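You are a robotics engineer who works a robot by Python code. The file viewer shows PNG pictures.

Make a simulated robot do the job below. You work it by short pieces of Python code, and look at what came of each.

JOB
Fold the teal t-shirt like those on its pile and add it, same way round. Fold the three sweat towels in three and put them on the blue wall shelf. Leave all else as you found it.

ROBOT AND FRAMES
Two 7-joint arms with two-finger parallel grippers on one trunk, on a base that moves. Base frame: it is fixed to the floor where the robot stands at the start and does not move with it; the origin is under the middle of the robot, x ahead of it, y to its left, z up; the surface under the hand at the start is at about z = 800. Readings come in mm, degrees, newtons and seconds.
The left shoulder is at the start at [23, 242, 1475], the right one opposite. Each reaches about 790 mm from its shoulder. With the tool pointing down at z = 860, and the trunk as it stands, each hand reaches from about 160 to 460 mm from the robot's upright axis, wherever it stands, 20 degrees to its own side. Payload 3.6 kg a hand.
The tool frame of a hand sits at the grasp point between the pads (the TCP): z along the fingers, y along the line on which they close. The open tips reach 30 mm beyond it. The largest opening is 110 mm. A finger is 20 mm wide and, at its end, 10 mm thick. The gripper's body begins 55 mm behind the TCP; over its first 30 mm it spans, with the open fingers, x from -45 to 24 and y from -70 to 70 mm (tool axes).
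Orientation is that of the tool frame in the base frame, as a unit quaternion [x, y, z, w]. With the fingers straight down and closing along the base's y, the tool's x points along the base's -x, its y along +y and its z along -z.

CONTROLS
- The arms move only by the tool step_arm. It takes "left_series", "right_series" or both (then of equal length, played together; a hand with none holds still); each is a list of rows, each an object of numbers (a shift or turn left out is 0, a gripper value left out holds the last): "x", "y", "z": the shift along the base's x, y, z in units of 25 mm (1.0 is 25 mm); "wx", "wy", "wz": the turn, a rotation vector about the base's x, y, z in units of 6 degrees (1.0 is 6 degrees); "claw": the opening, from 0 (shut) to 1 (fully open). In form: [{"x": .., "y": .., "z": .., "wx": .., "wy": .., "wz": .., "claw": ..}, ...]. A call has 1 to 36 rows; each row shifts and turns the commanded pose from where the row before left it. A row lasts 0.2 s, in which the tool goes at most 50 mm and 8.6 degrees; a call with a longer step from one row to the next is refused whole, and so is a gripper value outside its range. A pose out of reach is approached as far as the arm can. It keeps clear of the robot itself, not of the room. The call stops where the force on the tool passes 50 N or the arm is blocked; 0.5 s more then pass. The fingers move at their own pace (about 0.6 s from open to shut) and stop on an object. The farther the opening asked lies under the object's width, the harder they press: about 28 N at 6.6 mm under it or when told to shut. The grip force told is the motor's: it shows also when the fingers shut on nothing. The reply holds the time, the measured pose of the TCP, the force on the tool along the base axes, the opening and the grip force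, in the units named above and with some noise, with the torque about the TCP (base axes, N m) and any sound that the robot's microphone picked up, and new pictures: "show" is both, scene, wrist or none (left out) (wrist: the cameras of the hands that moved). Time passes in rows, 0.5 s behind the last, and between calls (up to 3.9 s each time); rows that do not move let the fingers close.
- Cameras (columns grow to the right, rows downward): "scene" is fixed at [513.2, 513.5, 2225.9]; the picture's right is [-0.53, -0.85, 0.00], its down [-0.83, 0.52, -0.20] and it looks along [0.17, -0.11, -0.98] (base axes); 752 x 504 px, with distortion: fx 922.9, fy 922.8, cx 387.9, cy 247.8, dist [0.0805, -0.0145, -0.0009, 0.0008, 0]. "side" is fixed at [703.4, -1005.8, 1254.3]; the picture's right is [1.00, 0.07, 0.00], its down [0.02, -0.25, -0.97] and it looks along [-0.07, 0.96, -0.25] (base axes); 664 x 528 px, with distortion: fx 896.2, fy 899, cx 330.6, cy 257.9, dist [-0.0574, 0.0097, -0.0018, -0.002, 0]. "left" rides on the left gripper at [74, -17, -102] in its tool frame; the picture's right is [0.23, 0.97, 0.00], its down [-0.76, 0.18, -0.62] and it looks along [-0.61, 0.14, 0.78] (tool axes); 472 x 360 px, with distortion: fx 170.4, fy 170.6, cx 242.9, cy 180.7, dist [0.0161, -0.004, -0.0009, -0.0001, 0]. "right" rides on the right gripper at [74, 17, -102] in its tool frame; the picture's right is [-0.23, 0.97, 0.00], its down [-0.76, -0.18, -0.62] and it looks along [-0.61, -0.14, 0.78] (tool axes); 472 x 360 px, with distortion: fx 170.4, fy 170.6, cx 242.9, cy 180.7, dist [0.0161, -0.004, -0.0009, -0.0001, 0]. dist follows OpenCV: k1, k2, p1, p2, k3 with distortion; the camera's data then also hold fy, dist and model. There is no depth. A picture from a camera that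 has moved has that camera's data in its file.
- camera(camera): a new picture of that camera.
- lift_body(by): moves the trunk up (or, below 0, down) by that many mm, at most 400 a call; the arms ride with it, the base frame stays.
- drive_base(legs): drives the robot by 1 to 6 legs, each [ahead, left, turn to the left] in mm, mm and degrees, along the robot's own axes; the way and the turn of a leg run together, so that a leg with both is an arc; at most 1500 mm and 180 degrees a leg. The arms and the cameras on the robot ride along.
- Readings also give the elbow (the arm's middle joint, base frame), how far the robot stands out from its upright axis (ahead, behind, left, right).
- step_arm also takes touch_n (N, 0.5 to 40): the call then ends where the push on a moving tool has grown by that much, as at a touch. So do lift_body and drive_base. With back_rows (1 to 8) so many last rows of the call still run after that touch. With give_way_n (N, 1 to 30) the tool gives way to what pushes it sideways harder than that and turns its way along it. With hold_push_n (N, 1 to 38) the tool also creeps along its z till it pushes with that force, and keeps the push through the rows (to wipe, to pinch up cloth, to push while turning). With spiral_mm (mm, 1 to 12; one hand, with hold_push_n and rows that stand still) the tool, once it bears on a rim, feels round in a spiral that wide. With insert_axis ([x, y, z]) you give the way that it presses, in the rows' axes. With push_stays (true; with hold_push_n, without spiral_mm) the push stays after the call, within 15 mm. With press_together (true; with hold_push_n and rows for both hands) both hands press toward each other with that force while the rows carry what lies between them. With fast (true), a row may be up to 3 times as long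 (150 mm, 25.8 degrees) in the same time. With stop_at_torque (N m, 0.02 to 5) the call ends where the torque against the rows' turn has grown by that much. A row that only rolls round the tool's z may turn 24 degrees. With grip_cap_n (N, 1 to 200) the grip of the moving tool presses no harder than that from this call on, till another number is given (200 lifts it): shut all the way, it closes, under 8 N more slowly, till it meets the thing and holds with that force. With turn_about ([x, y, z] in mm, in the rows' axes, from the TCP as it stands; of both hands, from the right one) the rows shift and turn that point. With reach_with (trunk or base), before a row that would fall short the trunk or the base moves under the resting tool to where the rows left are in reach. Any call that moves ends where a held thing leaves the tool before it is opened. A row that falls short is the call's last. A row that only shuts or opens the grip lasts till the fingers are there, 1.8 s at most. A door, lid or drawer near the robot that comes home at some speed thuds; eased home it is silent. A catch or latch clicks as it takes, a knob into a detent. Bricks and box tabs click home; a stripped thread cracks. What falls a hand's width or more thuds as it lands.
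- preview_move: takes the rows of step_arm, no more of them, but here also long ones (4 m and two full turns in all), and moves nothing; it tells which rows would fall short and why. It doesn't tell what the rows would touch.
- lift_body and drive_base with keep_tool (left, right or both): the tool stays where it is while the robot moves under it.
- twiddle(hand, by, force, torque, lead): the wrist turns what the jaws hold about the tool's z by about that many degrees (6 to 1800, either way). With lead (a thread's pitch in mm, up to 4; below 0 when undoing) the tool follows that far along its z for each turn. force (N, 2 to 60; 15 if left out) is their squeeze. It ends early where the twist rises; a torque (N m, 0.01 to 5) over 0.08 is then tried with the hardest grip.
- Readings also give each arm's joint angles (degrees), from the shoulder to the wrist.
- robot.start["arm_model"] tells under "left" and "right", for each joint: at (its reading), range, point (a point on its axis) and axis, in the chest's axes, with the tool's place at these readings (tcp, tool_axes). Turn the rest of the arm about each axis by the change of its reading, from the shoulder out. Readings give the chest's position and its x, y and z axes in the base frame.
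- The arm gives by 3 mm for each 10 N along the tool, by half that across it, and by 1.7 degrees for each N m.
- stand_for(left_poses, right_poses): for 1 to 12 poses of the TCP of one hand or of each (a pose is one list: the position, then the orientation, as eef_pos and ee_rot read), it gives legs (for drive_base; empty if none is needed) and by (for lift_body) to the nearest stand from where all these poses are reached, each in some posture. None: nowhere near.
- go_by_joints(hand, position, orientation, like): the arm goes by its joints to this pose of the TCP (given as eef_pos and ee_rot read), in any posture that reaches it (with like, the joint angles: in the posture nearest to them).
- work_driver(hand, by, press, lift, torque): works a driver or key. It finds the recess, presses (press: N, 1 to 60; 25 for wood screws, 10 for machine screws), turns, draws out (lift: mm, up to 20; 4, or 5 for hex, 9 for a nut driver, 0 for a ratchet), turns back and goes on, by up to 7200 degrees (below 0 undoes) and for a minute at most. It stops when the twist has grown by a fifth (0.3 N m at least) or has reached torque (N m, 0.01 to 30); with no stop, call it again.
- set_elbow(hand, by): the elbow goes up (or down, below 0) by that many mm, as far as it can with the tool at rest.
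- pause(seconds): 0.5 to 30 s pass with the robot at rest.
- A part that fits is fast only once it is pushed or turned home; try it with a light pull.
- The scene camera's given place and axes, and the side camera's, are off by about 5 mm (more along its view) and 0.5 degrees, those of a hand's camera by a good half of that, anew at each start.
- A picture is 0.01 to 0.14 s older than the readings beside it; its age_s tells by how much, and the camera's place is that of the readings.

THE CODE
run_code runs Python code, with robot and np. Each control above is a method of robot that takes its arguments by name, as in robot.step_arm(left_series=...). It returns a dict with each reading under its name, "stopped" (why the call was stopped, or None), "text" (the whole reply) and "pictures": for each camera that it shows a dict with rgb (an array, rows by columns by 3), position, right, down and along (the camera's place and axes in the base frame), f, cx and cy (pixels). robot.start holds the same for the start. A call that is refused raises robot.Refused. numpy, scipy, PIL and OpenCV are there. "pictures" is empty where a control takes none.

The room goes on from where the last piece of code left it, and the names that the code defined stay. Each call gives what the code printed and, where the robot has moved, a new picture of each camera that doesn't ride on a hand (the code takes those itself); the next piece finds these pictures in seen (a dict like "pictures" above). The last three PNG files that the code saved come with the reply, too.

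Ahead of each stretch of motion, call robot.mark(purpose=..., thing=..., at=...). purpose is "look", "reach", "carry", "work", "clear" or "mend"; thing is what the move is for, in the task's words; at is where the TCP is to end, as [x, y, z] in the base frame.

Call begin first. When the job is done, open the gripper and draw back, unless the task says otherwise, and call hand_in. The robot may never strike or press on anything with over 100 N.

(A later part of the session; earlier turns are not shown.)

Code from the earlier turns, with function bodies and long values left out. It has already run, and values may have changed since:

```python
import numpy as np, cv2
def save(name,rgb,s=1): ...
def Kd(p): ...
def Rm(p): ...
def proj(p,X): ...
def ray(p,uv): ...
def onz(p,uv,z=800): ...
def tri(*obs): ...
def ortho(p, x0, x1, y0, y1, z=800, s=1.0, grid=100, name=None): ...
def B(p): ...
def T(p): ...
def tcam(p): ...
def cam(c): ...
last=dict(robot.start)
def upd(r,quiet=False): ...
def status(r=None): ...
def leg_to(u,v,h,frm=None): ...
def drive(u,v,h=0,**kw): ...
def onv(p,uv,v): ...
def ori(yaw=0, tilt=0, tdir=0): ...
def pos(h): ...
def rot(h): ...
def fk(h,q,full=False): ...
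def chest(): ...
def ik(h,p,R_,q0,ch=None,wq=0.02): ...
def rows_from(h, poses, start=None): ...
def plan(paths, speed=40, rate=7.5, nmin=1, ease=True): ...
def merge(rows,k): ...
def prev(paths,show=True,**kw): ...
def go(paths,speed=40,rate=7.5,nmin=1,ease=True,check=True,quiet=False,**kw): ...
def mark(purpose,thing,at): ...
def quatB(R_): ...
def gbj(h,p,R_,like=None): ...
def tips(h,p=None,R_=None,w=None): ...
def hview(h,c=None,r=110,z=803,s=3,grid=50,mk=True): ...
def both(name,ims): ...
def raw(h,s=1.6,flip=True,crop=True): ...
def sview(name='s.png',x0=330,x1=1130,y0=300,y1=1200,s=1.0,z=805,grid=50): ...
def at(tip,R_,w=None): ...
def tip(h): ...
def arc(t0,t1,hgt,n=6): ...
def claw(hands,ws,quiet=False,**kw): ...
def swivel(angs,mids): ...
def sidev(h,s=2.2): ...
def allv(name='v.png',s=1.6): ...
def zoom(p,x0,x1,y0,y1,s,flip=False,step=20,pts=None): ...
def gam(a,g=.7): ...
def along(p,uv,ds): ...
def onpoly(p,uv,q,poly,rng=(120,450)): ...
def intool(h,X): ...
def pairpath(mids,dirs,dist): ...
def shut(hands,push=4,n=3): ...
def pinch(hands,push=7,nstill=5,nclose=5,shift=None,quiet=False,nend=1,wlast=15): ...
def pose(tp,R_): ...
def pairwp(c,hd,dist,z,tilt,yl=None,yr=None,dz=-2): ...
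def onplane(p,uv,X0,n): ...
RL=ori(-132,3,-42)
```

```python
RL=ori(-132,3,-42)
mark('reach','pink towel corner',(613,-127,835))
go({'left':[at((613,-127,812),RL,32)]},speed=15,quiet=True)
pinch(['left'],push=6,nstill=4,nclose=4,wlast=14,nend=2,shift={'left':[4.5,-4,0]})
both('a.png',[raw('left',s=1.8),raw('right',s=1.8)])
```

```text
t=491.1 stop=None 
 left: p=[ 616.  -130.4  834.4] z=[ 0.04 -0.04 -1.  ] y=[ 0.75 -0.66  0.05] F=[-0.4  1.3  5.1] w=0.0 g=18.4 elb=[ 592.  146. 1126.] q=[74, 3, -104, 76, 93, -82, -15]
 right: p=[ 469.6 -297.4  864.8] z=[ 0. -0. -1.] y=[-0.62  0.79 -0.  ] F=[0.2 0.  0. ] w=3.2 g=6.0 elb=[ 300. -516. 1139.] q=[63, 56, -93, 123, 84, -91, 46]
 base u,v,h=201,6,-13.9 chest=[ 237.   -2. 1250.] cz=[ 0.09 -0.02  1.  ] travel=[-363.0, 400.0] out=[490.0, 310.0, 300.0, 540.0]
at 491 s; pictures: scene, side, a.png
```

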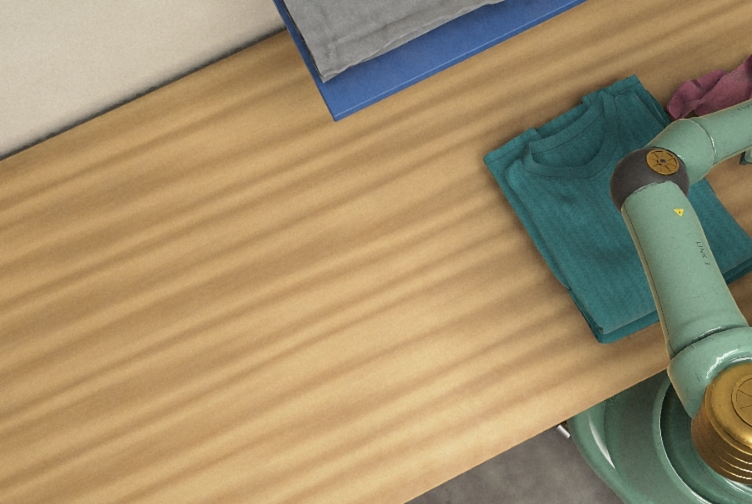

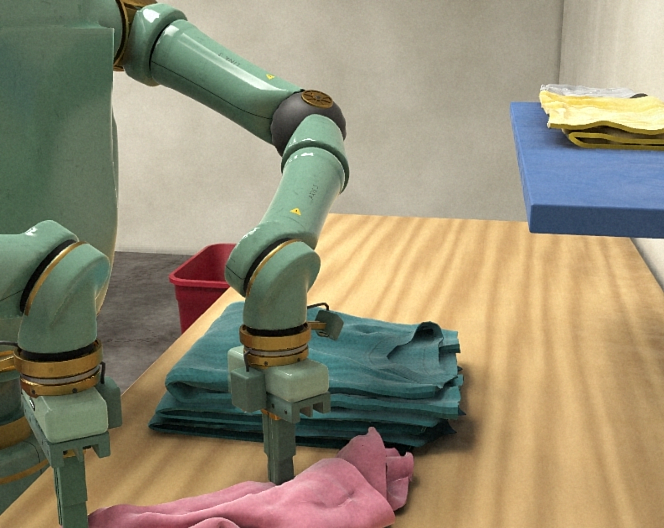

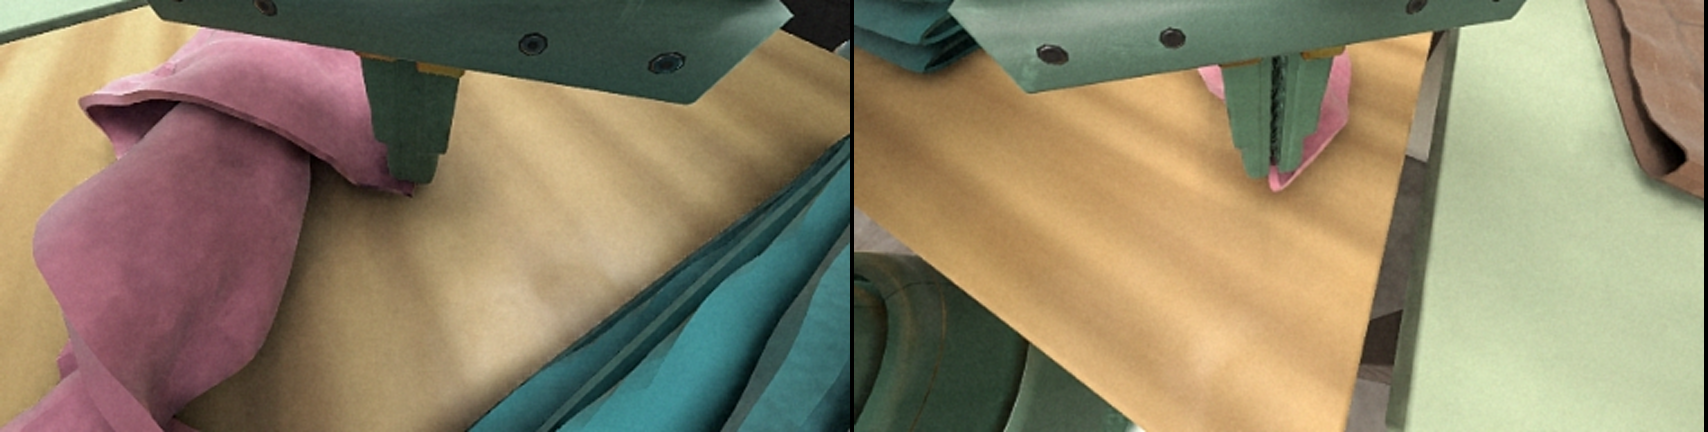

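```python
mark('carry','pink towel',(610,-135,865))
go({'left':[at((612,-134,832),RL)]},speed=15)
both('a.png',[raw('left',s=1.8),hview('left',c=(618,-130),r=90,z=805,s=3)])
```

```text
t=492.2 stop=None 
 left: p=[ 611.6 -133.7  860.2] z=[ 0.04 -0.04 -1.  ] y=[ 0.74 -0.67  0.06] F=[0.1 0.  0.6] w=0.0 g=18.1 elb=[ 598.  148. 1141.] q=[77, 4, -103, 80, 95, -85, -12]
 right: p=[ 469.8 -297.7  864.8] z=[ 0. -0. -1.] y=[-0.62  0.79 -0.  ] F=[ 0.3 -0.1  0.2] w=3.2 g=6.5 elb=[ 300. -516. 1139.] q=[63, 56, -93, 123, 85, -91, 46]
 base u,v,h=201,6,-13.9 chest=[ 237.   -2. 1250.] cz=[ 0.09 -0.02  1.  ] travel=[-363.0, 400.0] out=[490.0, 310.0, 300.0, 540.0]
at 492 s; pictures: scene, side, a.png
```

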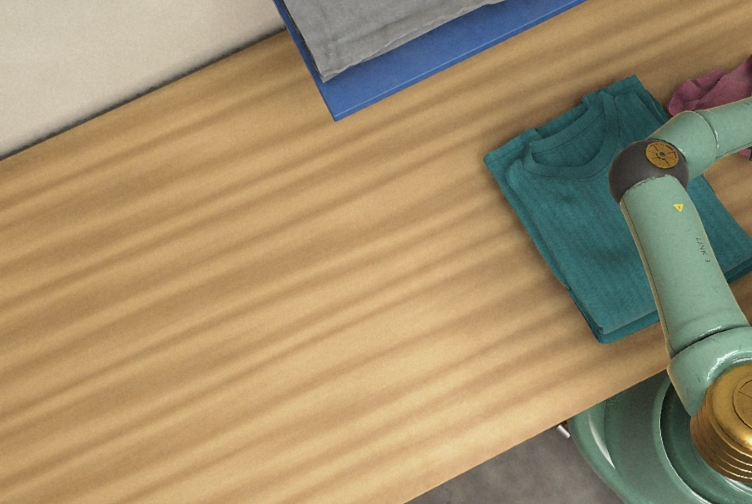

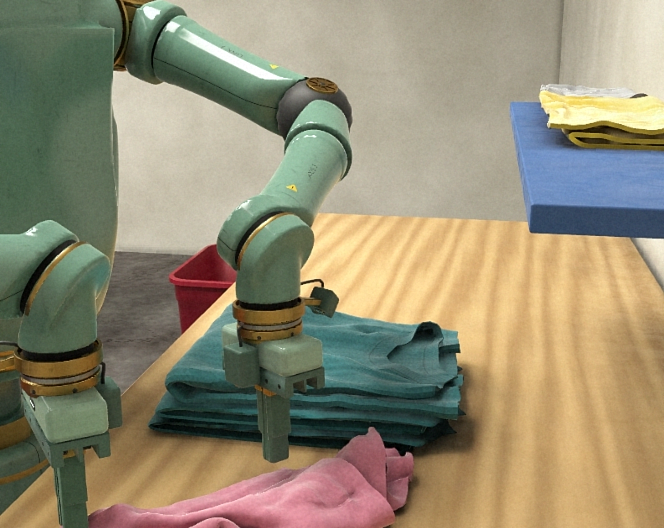

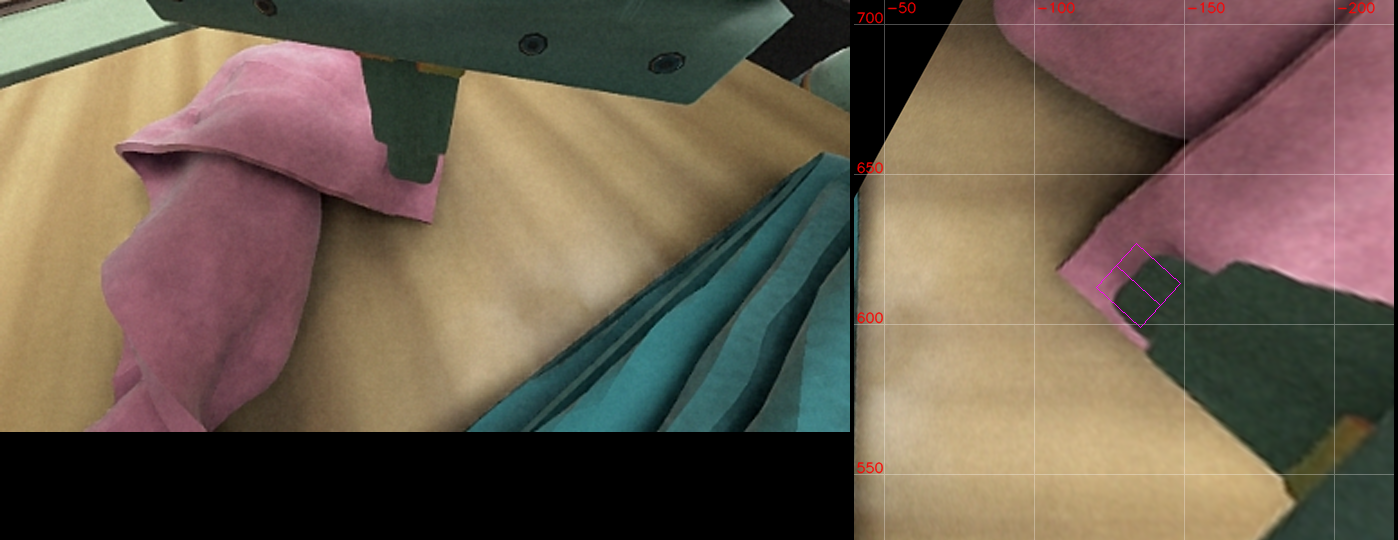

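```python
RL=ori(-131,2.5,-41)
mark('mend','pink towel corner',(612,-123,835))
go({'left':[at((612,-124,822),RL,33),at((612.3,-123,810),RL,33)]},speed=12,quiet=True)
r=upd(robot.step_arm(left_series=[dict(x=0.0) for _ in range(5)],hold_push_n=6.5))
both('a.png',[raw('left',s=1.8),hview('left',c=(618,-130),r=70,z=805,s=4)])
```

```text
t=494.9 stop=None 
 left: p=[ 611.3 -121.8  833.3] z=[ 0.03 -0.03 -1.  ] y=[ 0.75 -0.65  0.04] F=[-0.1  0.9  4.6] w=33.8 g=0.0 elb=[ 594.  155. 1126.] q=[74, 5, -104, 78, 92, -82, -13]
 right: p=[ 469.7 -297.6  864.9] z=[ 0. -0. -1.] y=[-0.62  0.79 -0.  ] F=[ 0.5 -0.1  0.1] w=3.2 g=5.9 elb=[ 300. -516. 1139.] q=[63, 56, -93, 123, 84, -91, 46]
 base u,v,h=201,6,-13.9 chest=[ 237.   -2. 1250.] cz=[ 0.09 -0.02  1.  ] travel=[-363.0, 400.0] out=[490.0, 310.0, 310.0, 540.0]
at 495 s; pictures: scene, side, a.png
```

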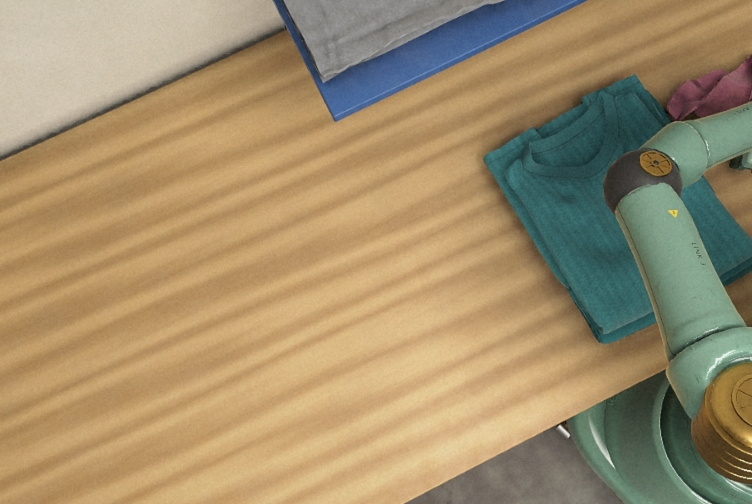

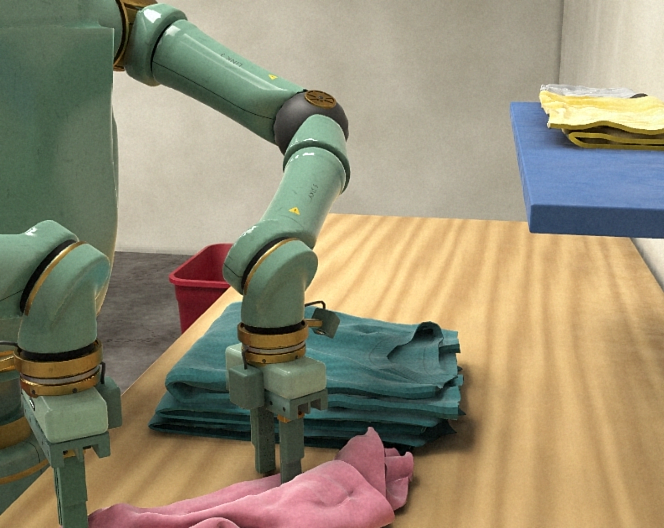

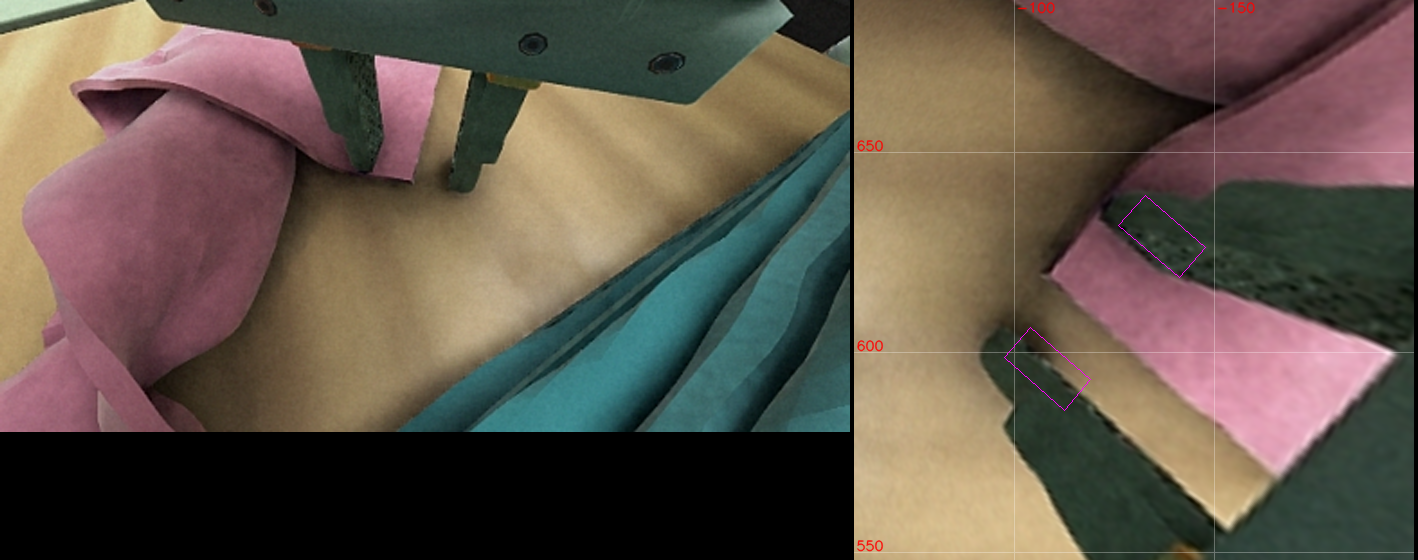

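```python
print([k for k in last if k.startswith('left')])
for k in last:
    if 'torque' in k: print(k,T(last[k]))
p=cam('left'); zoom(p,190,300,70,130,8,True,10)
```

```text
['left_eef_pos', 'left_ee_rot', 'left_wrist_force', 'left_ft_torque', 'left_grip_width', 'left_gripper_force', 'left_joint angles', 'left_elbow', "left joints allow a turn about the tool's z of", 'left_mean force', 'left hand out of reach, approached as far as the arm can']
left_ft_torque [ 0.00195166 -0.01990455  0.01      ]
right_ft_torque [0.00702479 0.03083265 0.01      ]
at 495 s; pictures: none, as the robot has not moved
```

```python
pinch(['left'],push=7,nstill=2,nclose=5,wlast=14,nend=2,shift={'left':[3.5,-3,0]})
both('a.png',[raw('left',s=1.8),zoom(cam('left'),190,300,70,130,7,True,10)])
```

```text
t=497.3 stop=None 
 left: p=[ 614.3 -125.   834.3] z=[ 0.03 -0.03 -1.  ] y=[ 0.76 -0.65  0.04] F=[-1.5  0.9  7.3] w=7.3 g=10.7 elb=[ 593.  152. 1126.] q=[74, 4, -104, 77, 93, -82, -14]
 right: p=[ 469.3 -297.5  864.9] z=[ 0. -0. -1.] y=[-0.62  0.79 -0.  ] F=[0.4 0.  0.1] w=3.2 g=6.2 elb=[ 299. -516. 1139.] q=[63, 56, -93, 123, 84, -91, 46]
 base u,v,h=201,6,-13.9 chest=[ 236.   -2. 1250.] cz=[ 0.09 -0.02  1.  ] travel=[-363.0, 400.0] out=[490.0, 310.0, 300.0, 540.0]
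at 497 s; pictures: scene, side, a.png
```

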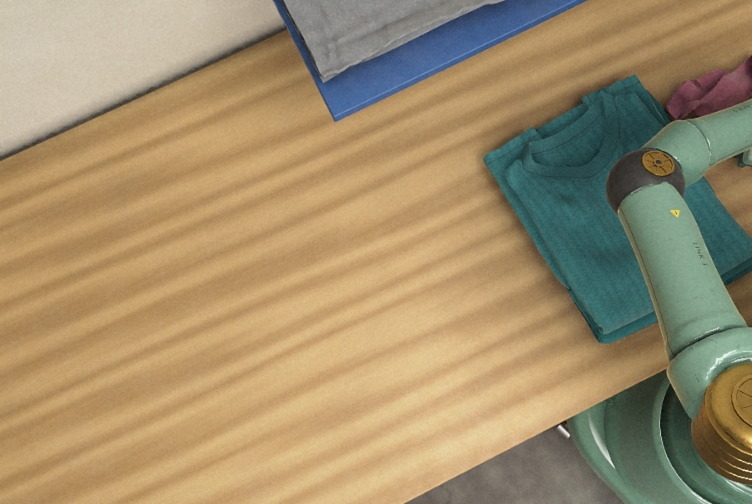

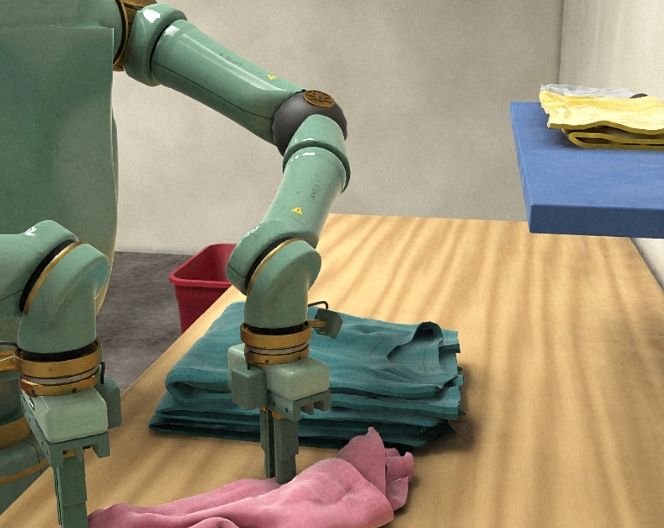

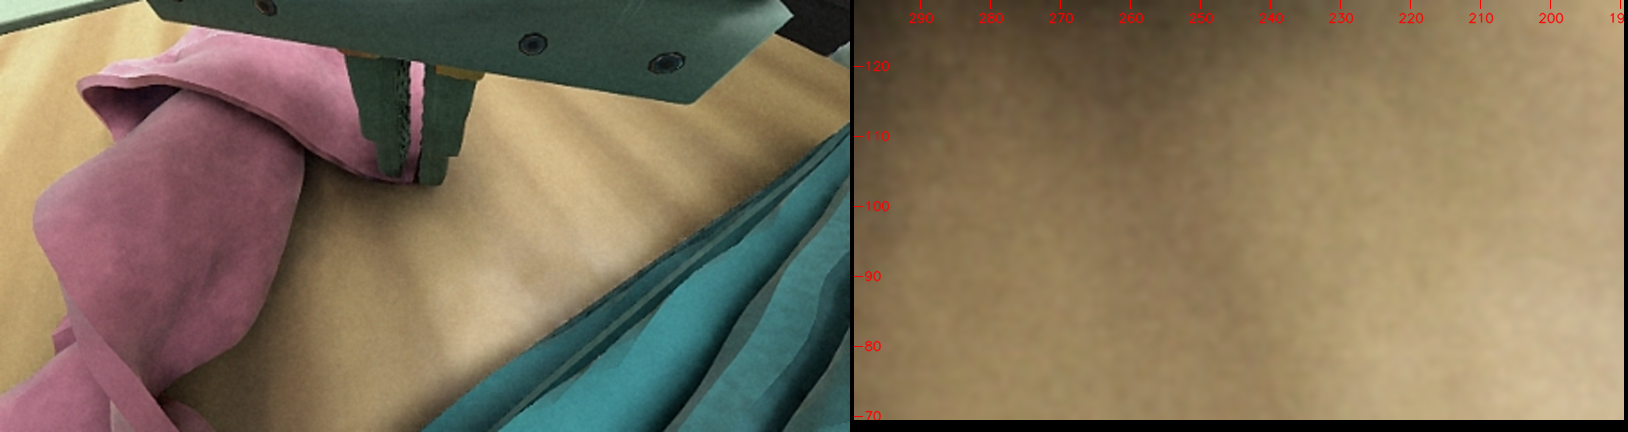

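```python
p=cam('left'); both('a.png',[zoom(p,215,290,120,180,12,True,10)])
```

```text
at 497 s; pictures: a.png
```

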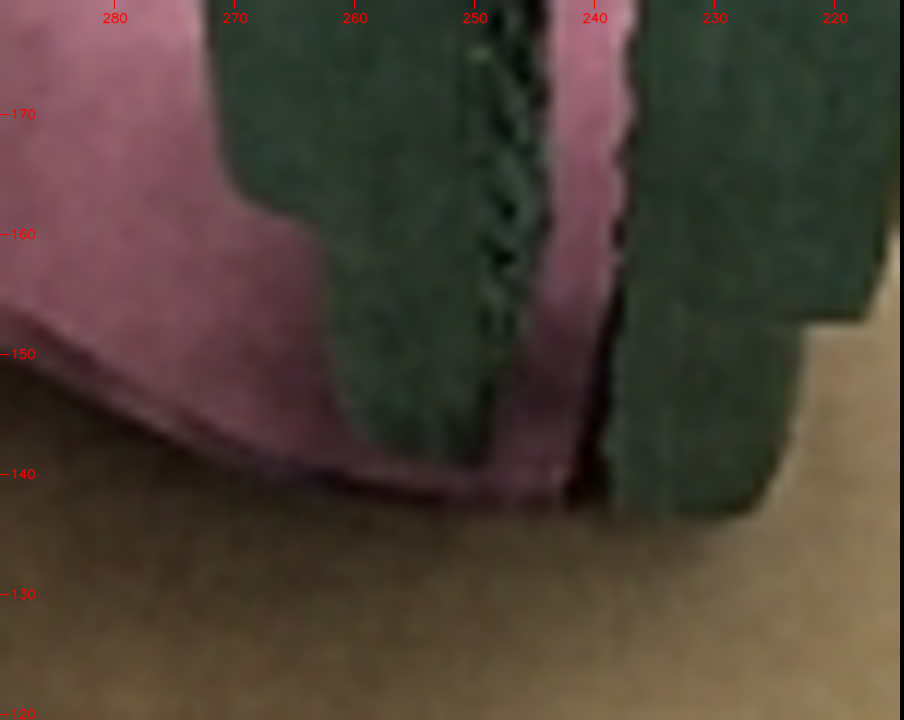

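```python
RL=ori(-131,2.5,-41)
mark('mend','pink towel corner',(614,-129,835))
go({'left':[at((615,-126,813),RL,12),at((614.6,-129,816),RL,36),at((614.6,-129.4,808),RL,36)]},speed=10,quiet=True)
r=upd(robot.step_arm(left_series=[dict(x=0.0) for _ in range(4)],hold_push_n=6.5))
both('a.png',[raw('left',s=1.8),zoom(cam('left'),195,300,110,180,7,True,10)])
```

```text
t=499.5 stop=None 
 left: p=[ 614.4 -128.2  833. ] z=[ 0.04 -0.03 -1.  ] y=[ 0.76 -0.65  0.05] F=[0.5 0.4 5.5] w=36.2 g=0.0 elb=[ 591.  149. 1125.] q=[74, 4, -104, 76, 92, -82, -14]
 right: p=[ 469.6 -297.5  864.8] z=[ 0. -0. -1.] y=[-0.62  0.79 -0.  ] F=[0.3 0.  0.1] w=3.2 g=6.0 elb=[ 300. -516. 1139.] q=[63, 56, -93, 123, 84, -91, 46]
 base u,v,h=201,6,-13.9 chest=[ 236.   -2. 1250.] cz=[ 0.09 -0.02  1.  ] travel=[-363.0, 400.0] out=[490.0, 310.0, 300.0, 540.0]
at 500 s; pictures: scene, side, a.png
```

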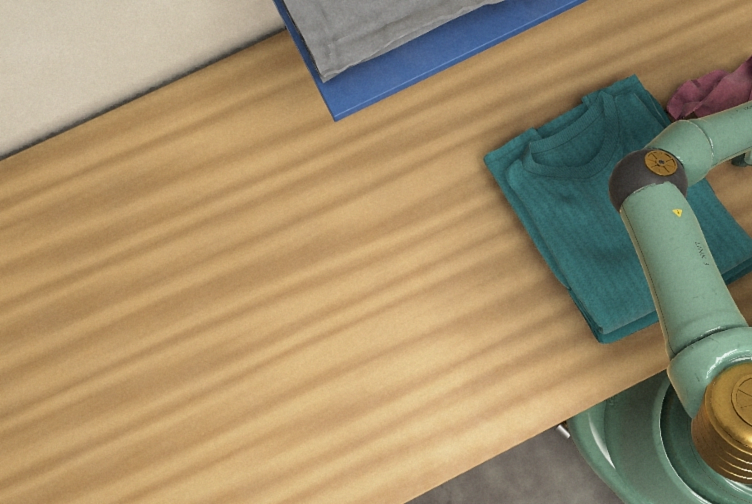

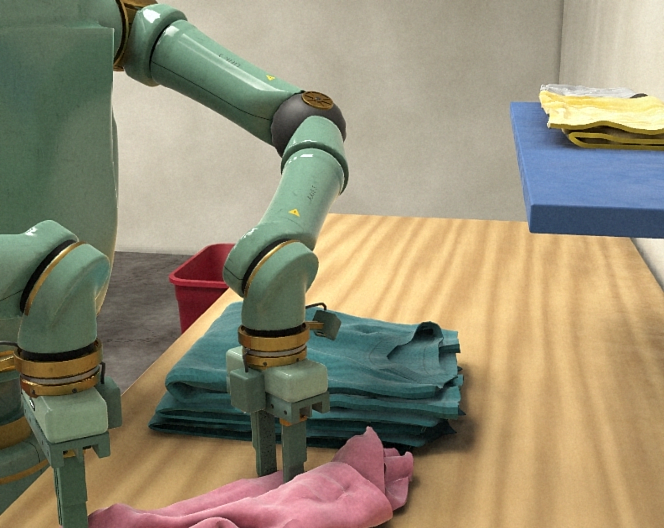

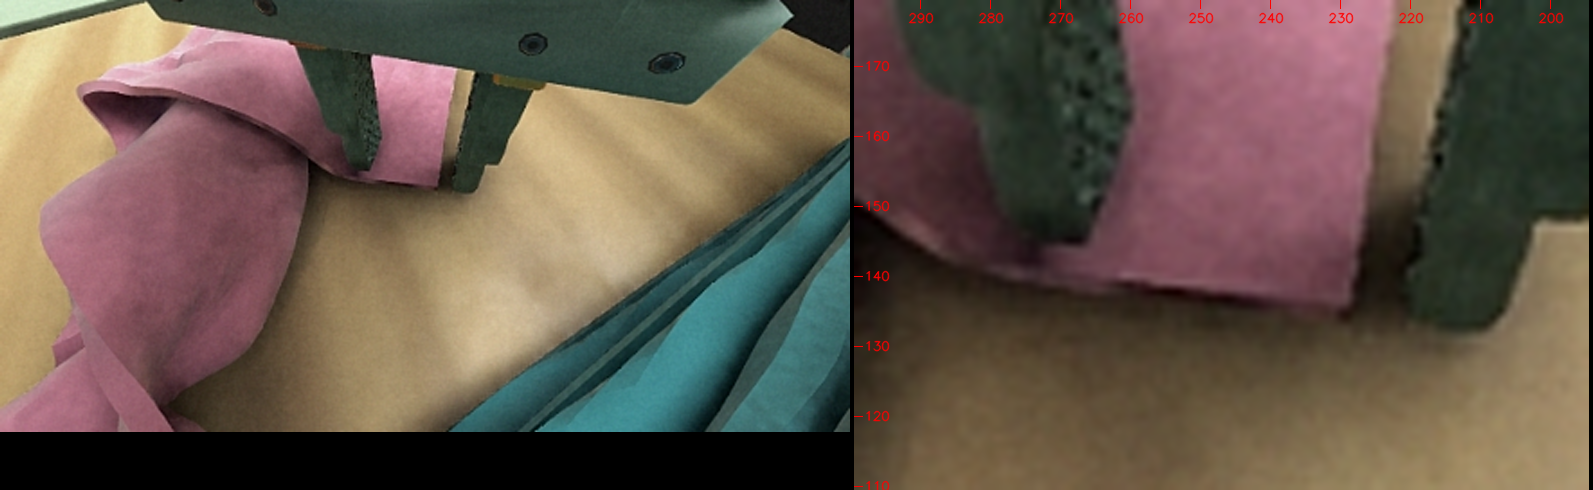

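```python
go({'right':[at((477,-290,885),ori(40,0,0))]},speed=20)
both('a.png',[raw('left',s=1.8),zoom(cam('left'),195,300,110,180,7,True,10)])
```

```text
t=501.3 stop=None 
 left: p=[ 614.5 -128.1  833. ] z=[ 0.04 -0.03 -1.  ] y=[ 0.76 -0.65  0.05] F=[0.4 0.4 5.4] w=36.2 g=0.1 elb=[ 591.  149. 1125.] q=[74, 4, -104, 76, 92, -82, -14]
 right: p=[ 477.4 -290.8  914. ] z=[-0.  0. -1.] y=[-0.64  0.77  0.  ] F=[0.3 0.  0. ] w=3.2 g=6.5 elb=[ 309. -520. 1161.] q=[70, 56, -91, 127, 94, -97, 49]
 base u,v,h=201,6,-13.9 chest=[ 236.   -2. 1250.] cz=[ 0.09 -0.02  1.  ] travel=[-363.0, 400.0] out=[490.0, 310.0, 300.0, 540.0]
at 501 s; pictures: scene, side, a.png
```

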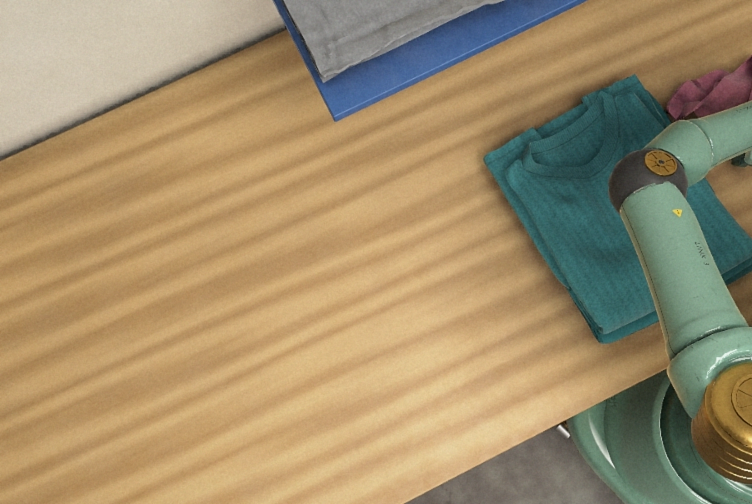

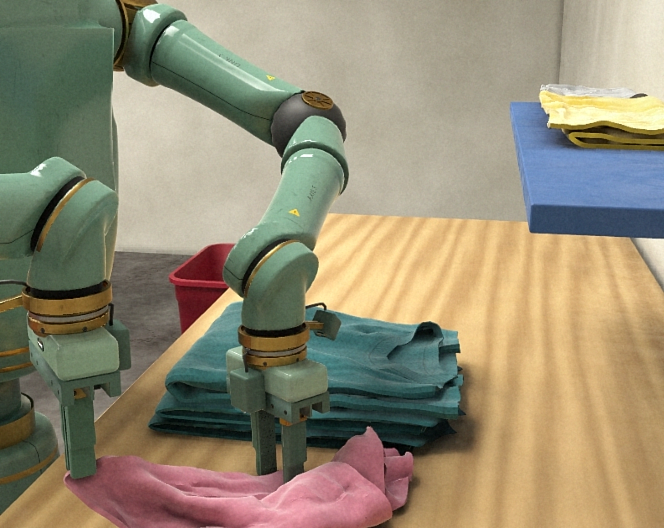

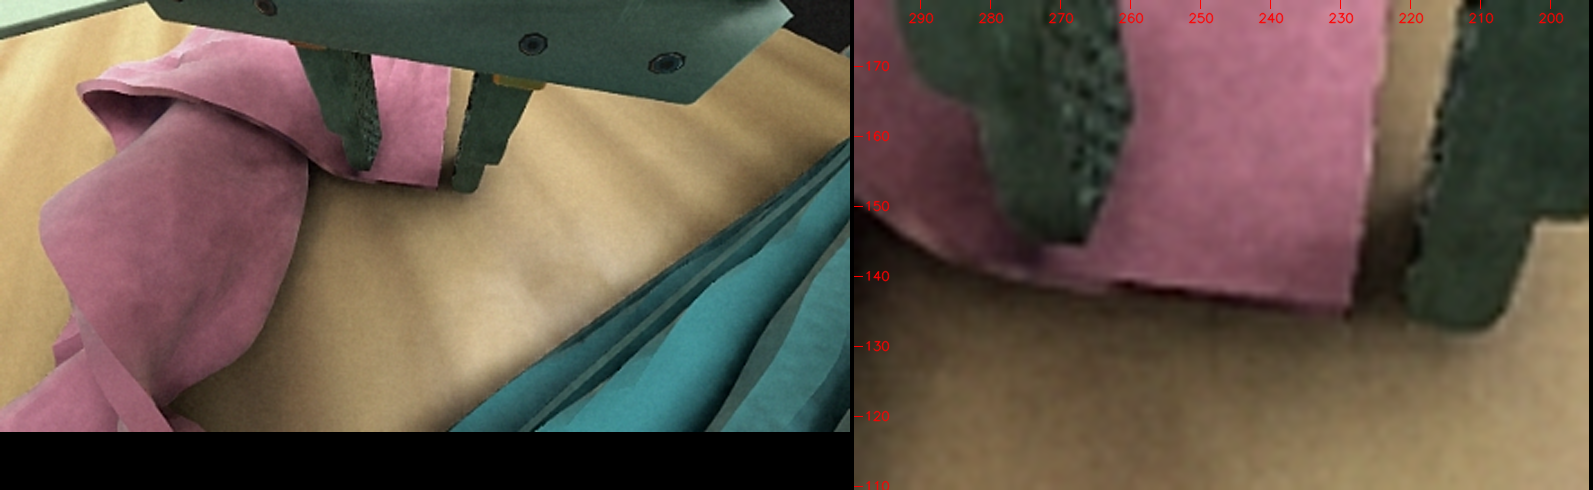

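```python
pinch(['left'],push=6.5,nstill=1,nclose=6,wlast=14,nend=2,shift={'left':[2.3,-2,0]})
both('a.png',[raw('left',s=1.8),zoom(cam('left'),195,300,110,180,7,True,10)])
```

```text
t=504.3 stop=None 
 left: p=[ 616.8 -131.   834. ] z=[ 0.03 -0.03 -1.  ] y=[ 0.75 -0.66  0.04] F=[0.4 1.4 6.9] w=5.7 g=7.0 elb=[ 591.  145. 1125.] q=[74, 3, -103, 75, 93, -83, -15]
 right: p=[ 477.3 -290.6  914.2] z=[-0.  0. -1.] y=[-0.64  0.77  0.  ] F=[ 0.4 -0.1  0. ] w=3.2 g=5.8 elb=[ 309. -520. 1161.] q=[70, 56, -91, 127, 94, -97, 49]
 base u,v,h=201,6,-13.9 chest=[ 236.   -2. 1250.] cz=[ 0.09 -0.02  1.  ] travel=[-363.0, 400.0] out=[490.0, 310.0, 300.0, 540.0]
at 504 s; pictures: scene, side, a.png
```

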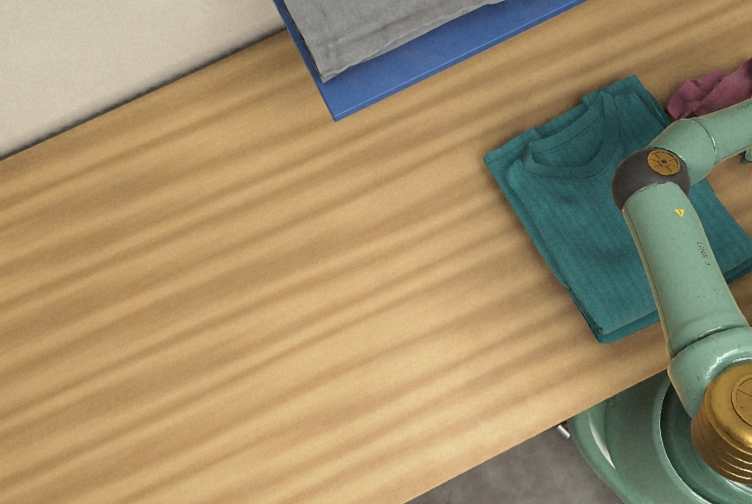

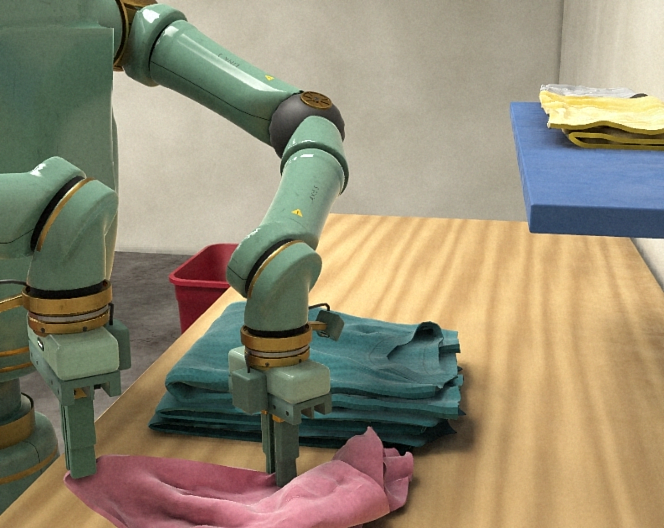

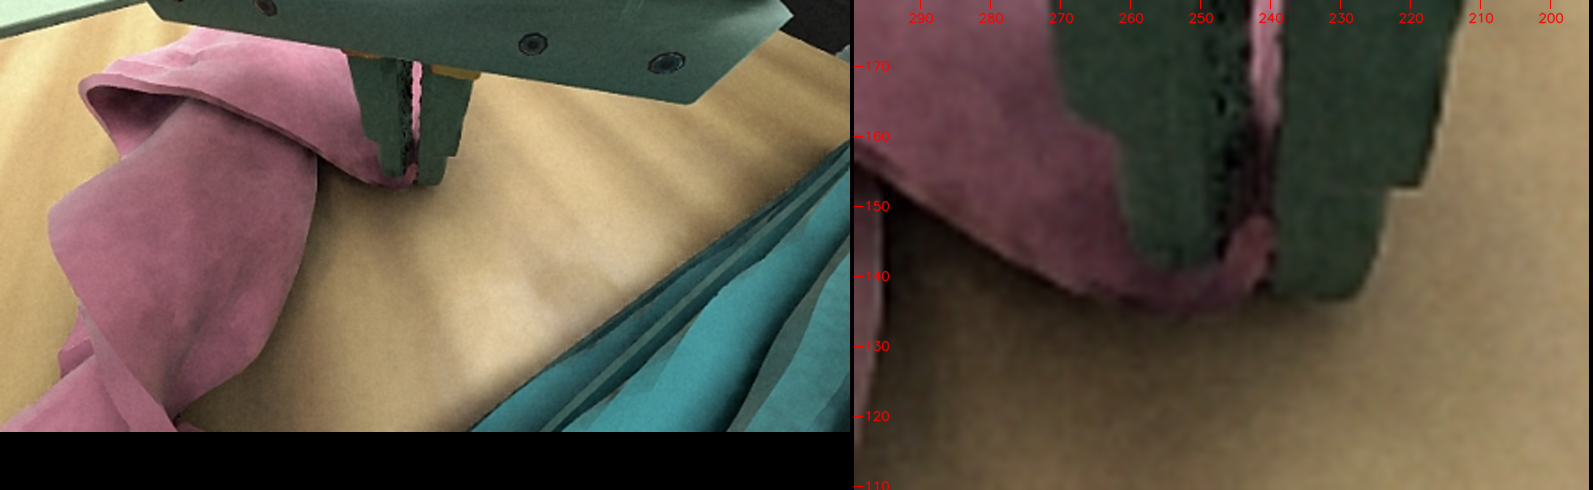

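```python
W=[pairwp((549,-211),49,222,905,1),pairwp((556,-205),52,226,990,4)]
W2=[pairwp((572,-190),62,228,1130,17),pairwp((600,-150),76,228,1325,40)]
P={'left':[w[0] for w in W+W2],'right':[w[1] for w in W+W2]}
prev(P)
mark('carry','pink towel',(600,-150,1345))
go({'left':[at((618,-133,840),RL)]+[w[0] for w in W],'right':[at((477,-290,890),ori(42,0,0))]+[w[1] for w in W]},speed=25)
both('a.png',[raw('left',s=1.6),raw('right',s=1.6)])
```

```text
preview N=15 k=1: every row is in reach
t=506.5 stop=None 
 left: p=[ 624.2 -113.9 1018.1] z=[ 0.05 -0.04 -1.  ] y=[ 0.79 -0.61  0.07] F=[ 0.4 -0.1  0.3] w=5.7 g=6.7 elb=[ 624.  181. 1243.] q=[95, 11, -97, 95, 115, -98, 1]
 right: p=[ 484.9 -292.3 1018.6] z=[ 0.06 -0.04 -1.  ] y=[-0.79  0.61 -0.07] F=[ 0.3  0.2 -0.2] w=3.2 g=6.1 elb=[ 317. -529. 1216.] q=[86, 58, -88, 135, 113, -109, 46]
 base u,v,h=201,6,-13.9 chest=[ 237.   -2. 1250.] cz=[ 0.09 -0.02  1.  ] travel=[-363.0, 400.0] out=[500.0, 310.0, 330.0, 550.0]
at 507 s; pictures: scene, side, a.png
```

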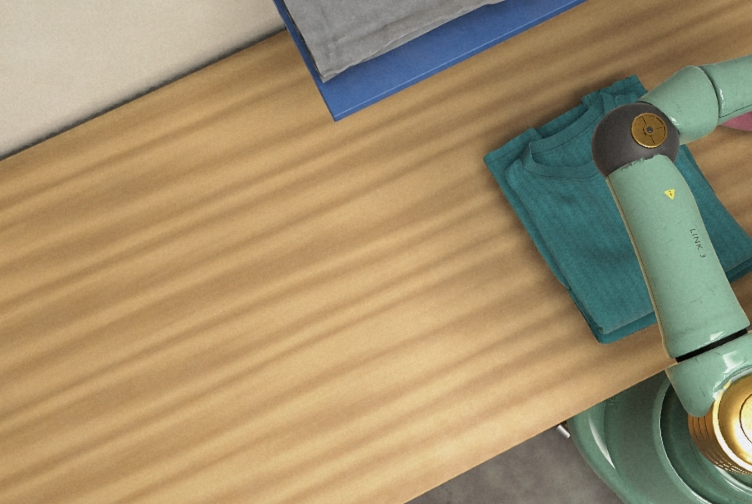

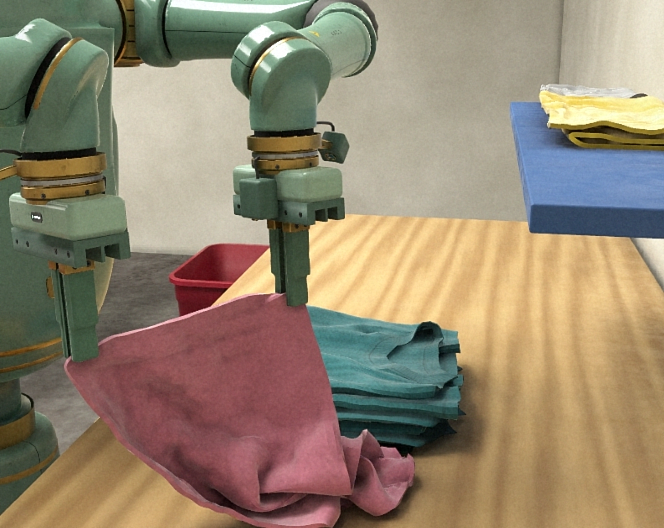

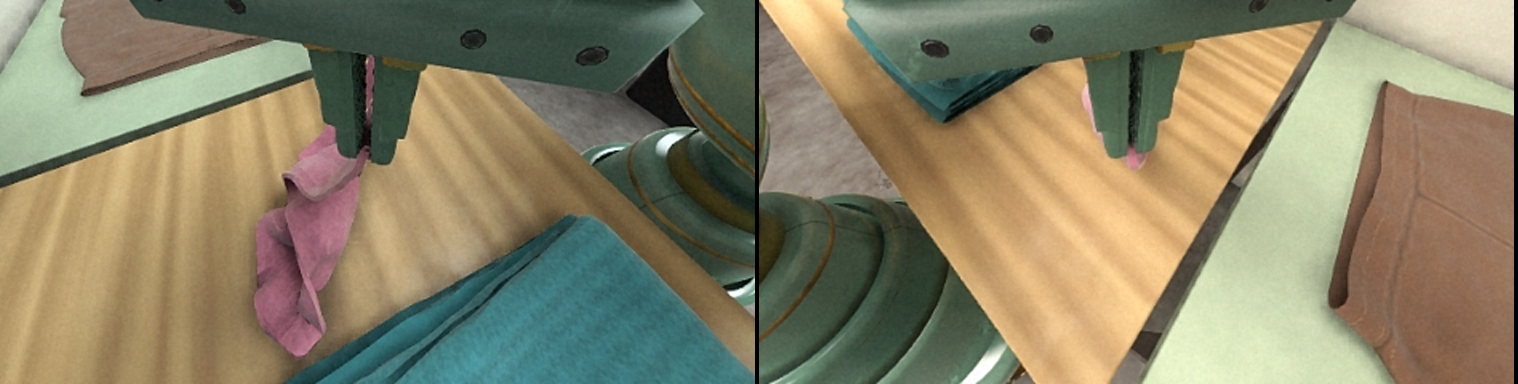

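```python
W2=[pairwp((574,-200),62,228,1130,17),pairwp((595,-190),76,228,1328,40)]
P={'left':[w[0] for w in W2],'right':[w[1] for w in W2]}
go(P,speed=32)
both('a.png',[raw('left',s=1.6),raw('right',s=1.6)])
```

```text
t=510.0 stop=None 
 left: p=[ 604.3  -75.6 1350.2] z=[ 0.63 -0.15 -0.76] y=[ 0.74 -0.18  0.65] F=[ 0.1 -0.5  0.3] w=5.7 g=6.8 elb=[ 531.  239. 1475.] q=[143, 17, -91, 107, 132, -109, 35]
 right: p=[ 549.3 -296.3 1348.4] z=[ 0.63 -0.16 -0.76] y=[-0.74  0.18 -0.65] F=[-0.1 -0.  -1.2] w=3.2 g=6.5 elb=[ 324. -502. 1365.] q=[125, 50, -70, 122, 138, -131, 29]
 base u,v,h=201,6,-13.9 chest=[ 237.   -2. 1250.] cz=[ 0.09 -0.02  1.  ] travel=[-363.0, 400.0] out=[440.0, 310.0, 360.0, 530.0]
at 510 s; pictures: scene, side, a.png
```

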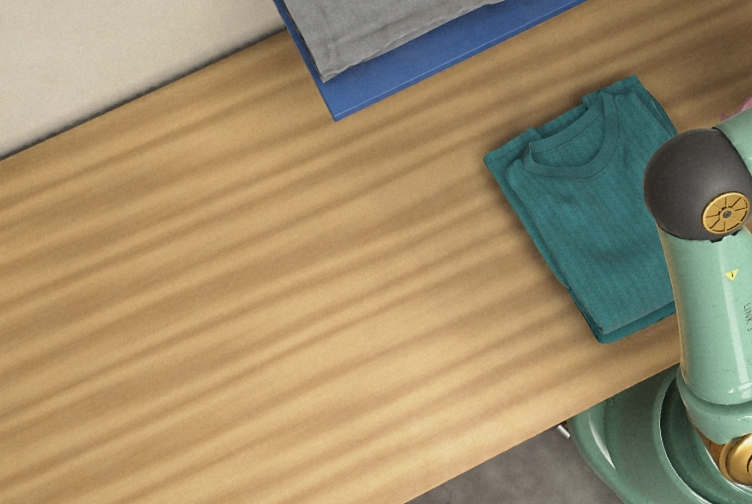

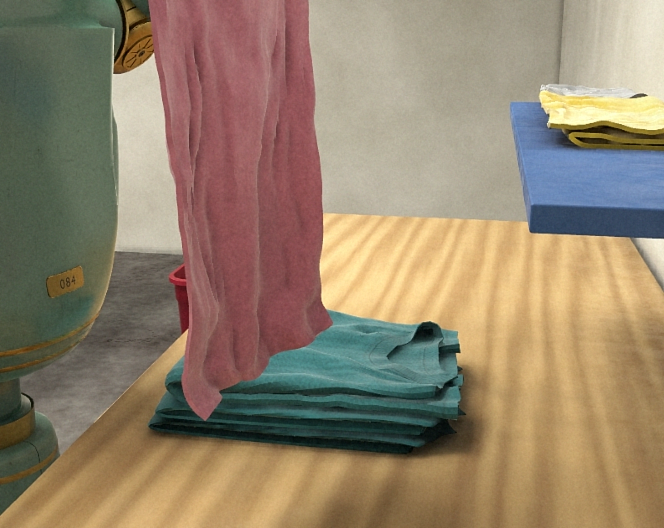

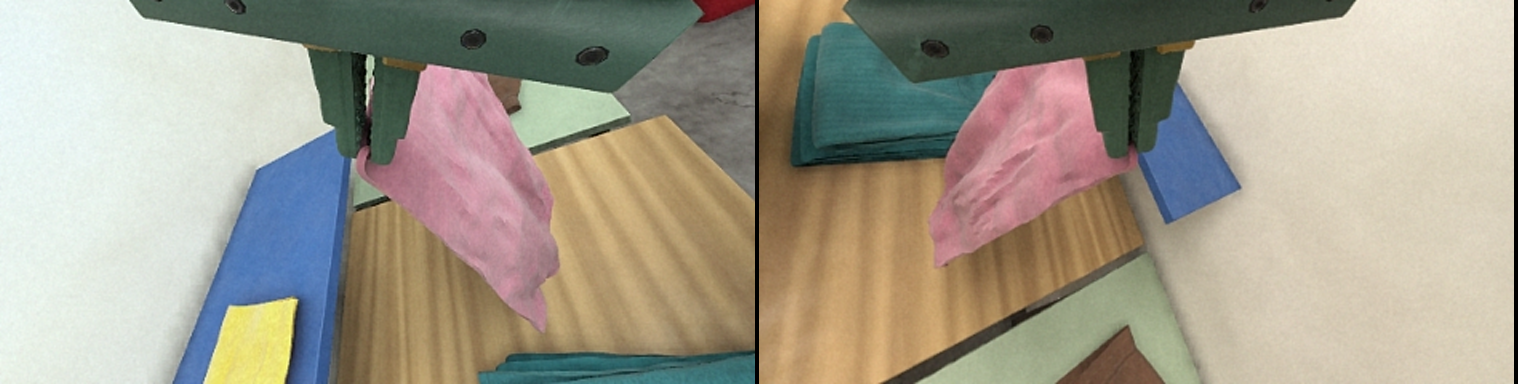

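```python
ps=cam('side')
print(onv(ps,(205,421),-312),onv(ps,(332,322),-65))
print(tip('left'),tip('right'))
pl=cam('left'); pr=cam('right')
a=ortho(pl,780,1180,-450,150,z=1140,s=1.3,grid=50); b=ortho(pr,780,1180,-450,150,z=1140,s=1.3,grid=50)
both('a.png',[a,b])
```

```text
[ 590. -312.  952.] [649. -65. 955.]
[ 623.17544681  -80.2018894  1327.37432408] [ 568.08929115 -301.124043   1325.48412169]
at 513 s; pictures: a.png
```

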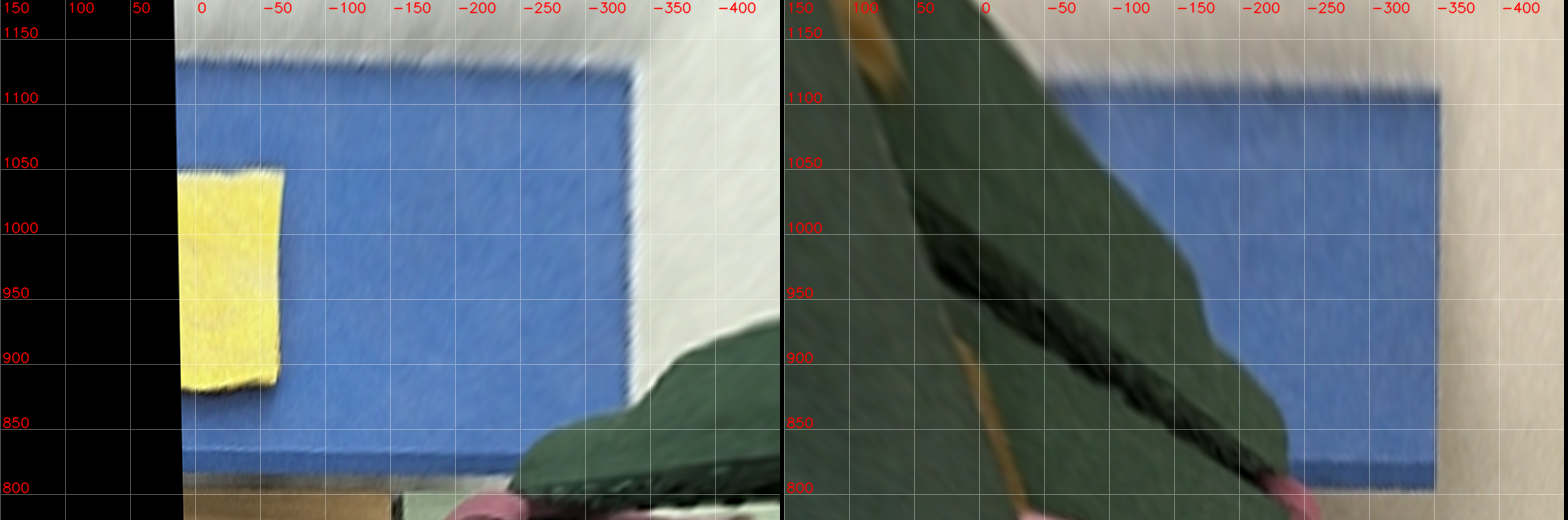

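```python
ps=cam('side'); pl=cam('left'); pr=cam('right')
both('a.png',[zoom(pl,100,200,10,110,5,True,10),zoom(pr,310,410,40,140,5,True,10),zoom(ps,170,350,290,440,3.3,False,20)])
```

```text
at 513 s; pictures: a.png
```

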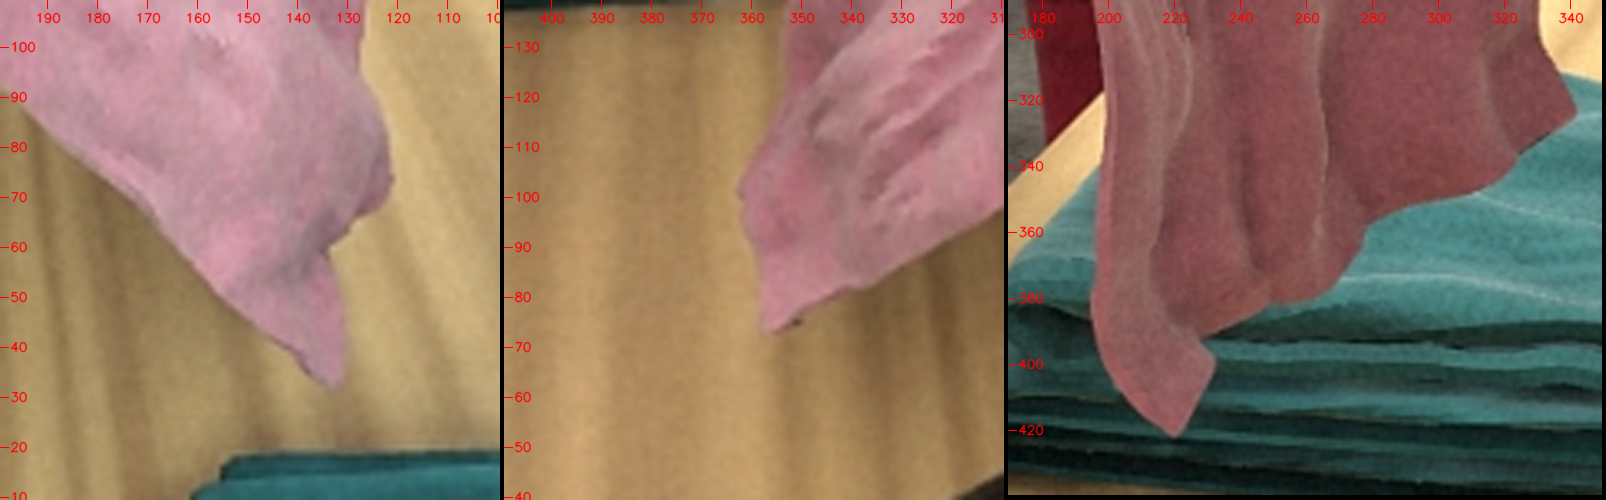

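```python
print(tri((ps,(342,324)),(pl,(133,32))))
print(tri((ps,(220,421)),(pr,(357,73))))
print(last['t'])
```

```text
(array([656.3, -45.1, 946.5]), [0.4, 0.4])
(array([ 586.5, -271.8,  932.2]), [3.1, 3.1])
510.0
at 513 s; pictures: none, as the robot has not moved
```

```python
mark('carry','pink towel',(768,536,1255))
drive(135,540,0)
upd(robot.lift_body(by=-30))
def pp(u,z,tilt,tdir=0,w=None,vl=651,vr=421,dz=-3,du=0):
    return at((u,vl,z),ori(-90,tilt,tdir),w),at((u+du,vr,z+dz),ori(90,tilt,tdir),w)
def PP(ws): return {'left':[w[0] for w in ws],'right':[w[1] for w in ws]}
hang=[pp(690,1280,38),pp(765,1228,35)]
lay=[pp(750,1200,32),pp(685,1182,26),pp(602,1120,17),pp(516,1032,8),pp(440,930,0)]
prev(PP(hang+lay))
```

```text
t=517.0 stop=None 
 left: p=[ 545.6  553.5 1350.7] z=[ 0.65  0.   -0.76] y=[0.76 0.   0.65] F=[-0.4  0.1  0.7] w=5.7 g=6.4 elb=[ 399.  840. 1475.] q=[143, 17, -91, 107, 132, -109, 35]
 right: p=[ 546.   325.7 1349.2] z=[ 0.65 -0.01 -0.76] y=[-0.76 -0.   -0.65] F=[-0.3  0.2 -1.2] w=3.2 g=6.6 elb=[ 378.   70. 1366.] q=[125, 50, -70, 123, 138, -131, 29]
 base u,v,h=136,536,0.3 chest=[ 171.  535. 1250.] cz=[0.1 0.  1. ] travel=[-364.0, 400.0] out=[440.0, 300.0, 360.0, 530.0]
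t=518.1 stop=None 
 left: p=[ 545.   551.7 1321.1] z=[ 0.65  0.   -0.76] y=[0.76 0.   0.65] F=[-0.3 -0.   0.8] w=5.7 g=6.2 elb=[ 382.  837. 1466.] q=[151, 17, -97, 108, 133, -101, 31]
 right: p=[ 544.8  324.3 1319.2] z=[ 0.65 -0.   -0.76] y=[-0.76 -0.   -0.65] F=[ 0.  -0.1 -1.4] w=3.2 g=5.9 elb=[ 353.   63. 1364.] q=[139, 52, -84, 124, 135, -118, 22]
 base u,v,h=136,536,0.3 chest=[ 179.  534. 1221.] cz=[ 0.12 -0.    0.99] travel=[-334.0, 430.0] out=[440.0, 300.0, 360.0, 540.0]
preview N=19 k=1: every row is in reach
at 518 s; pictures: scene, side
```

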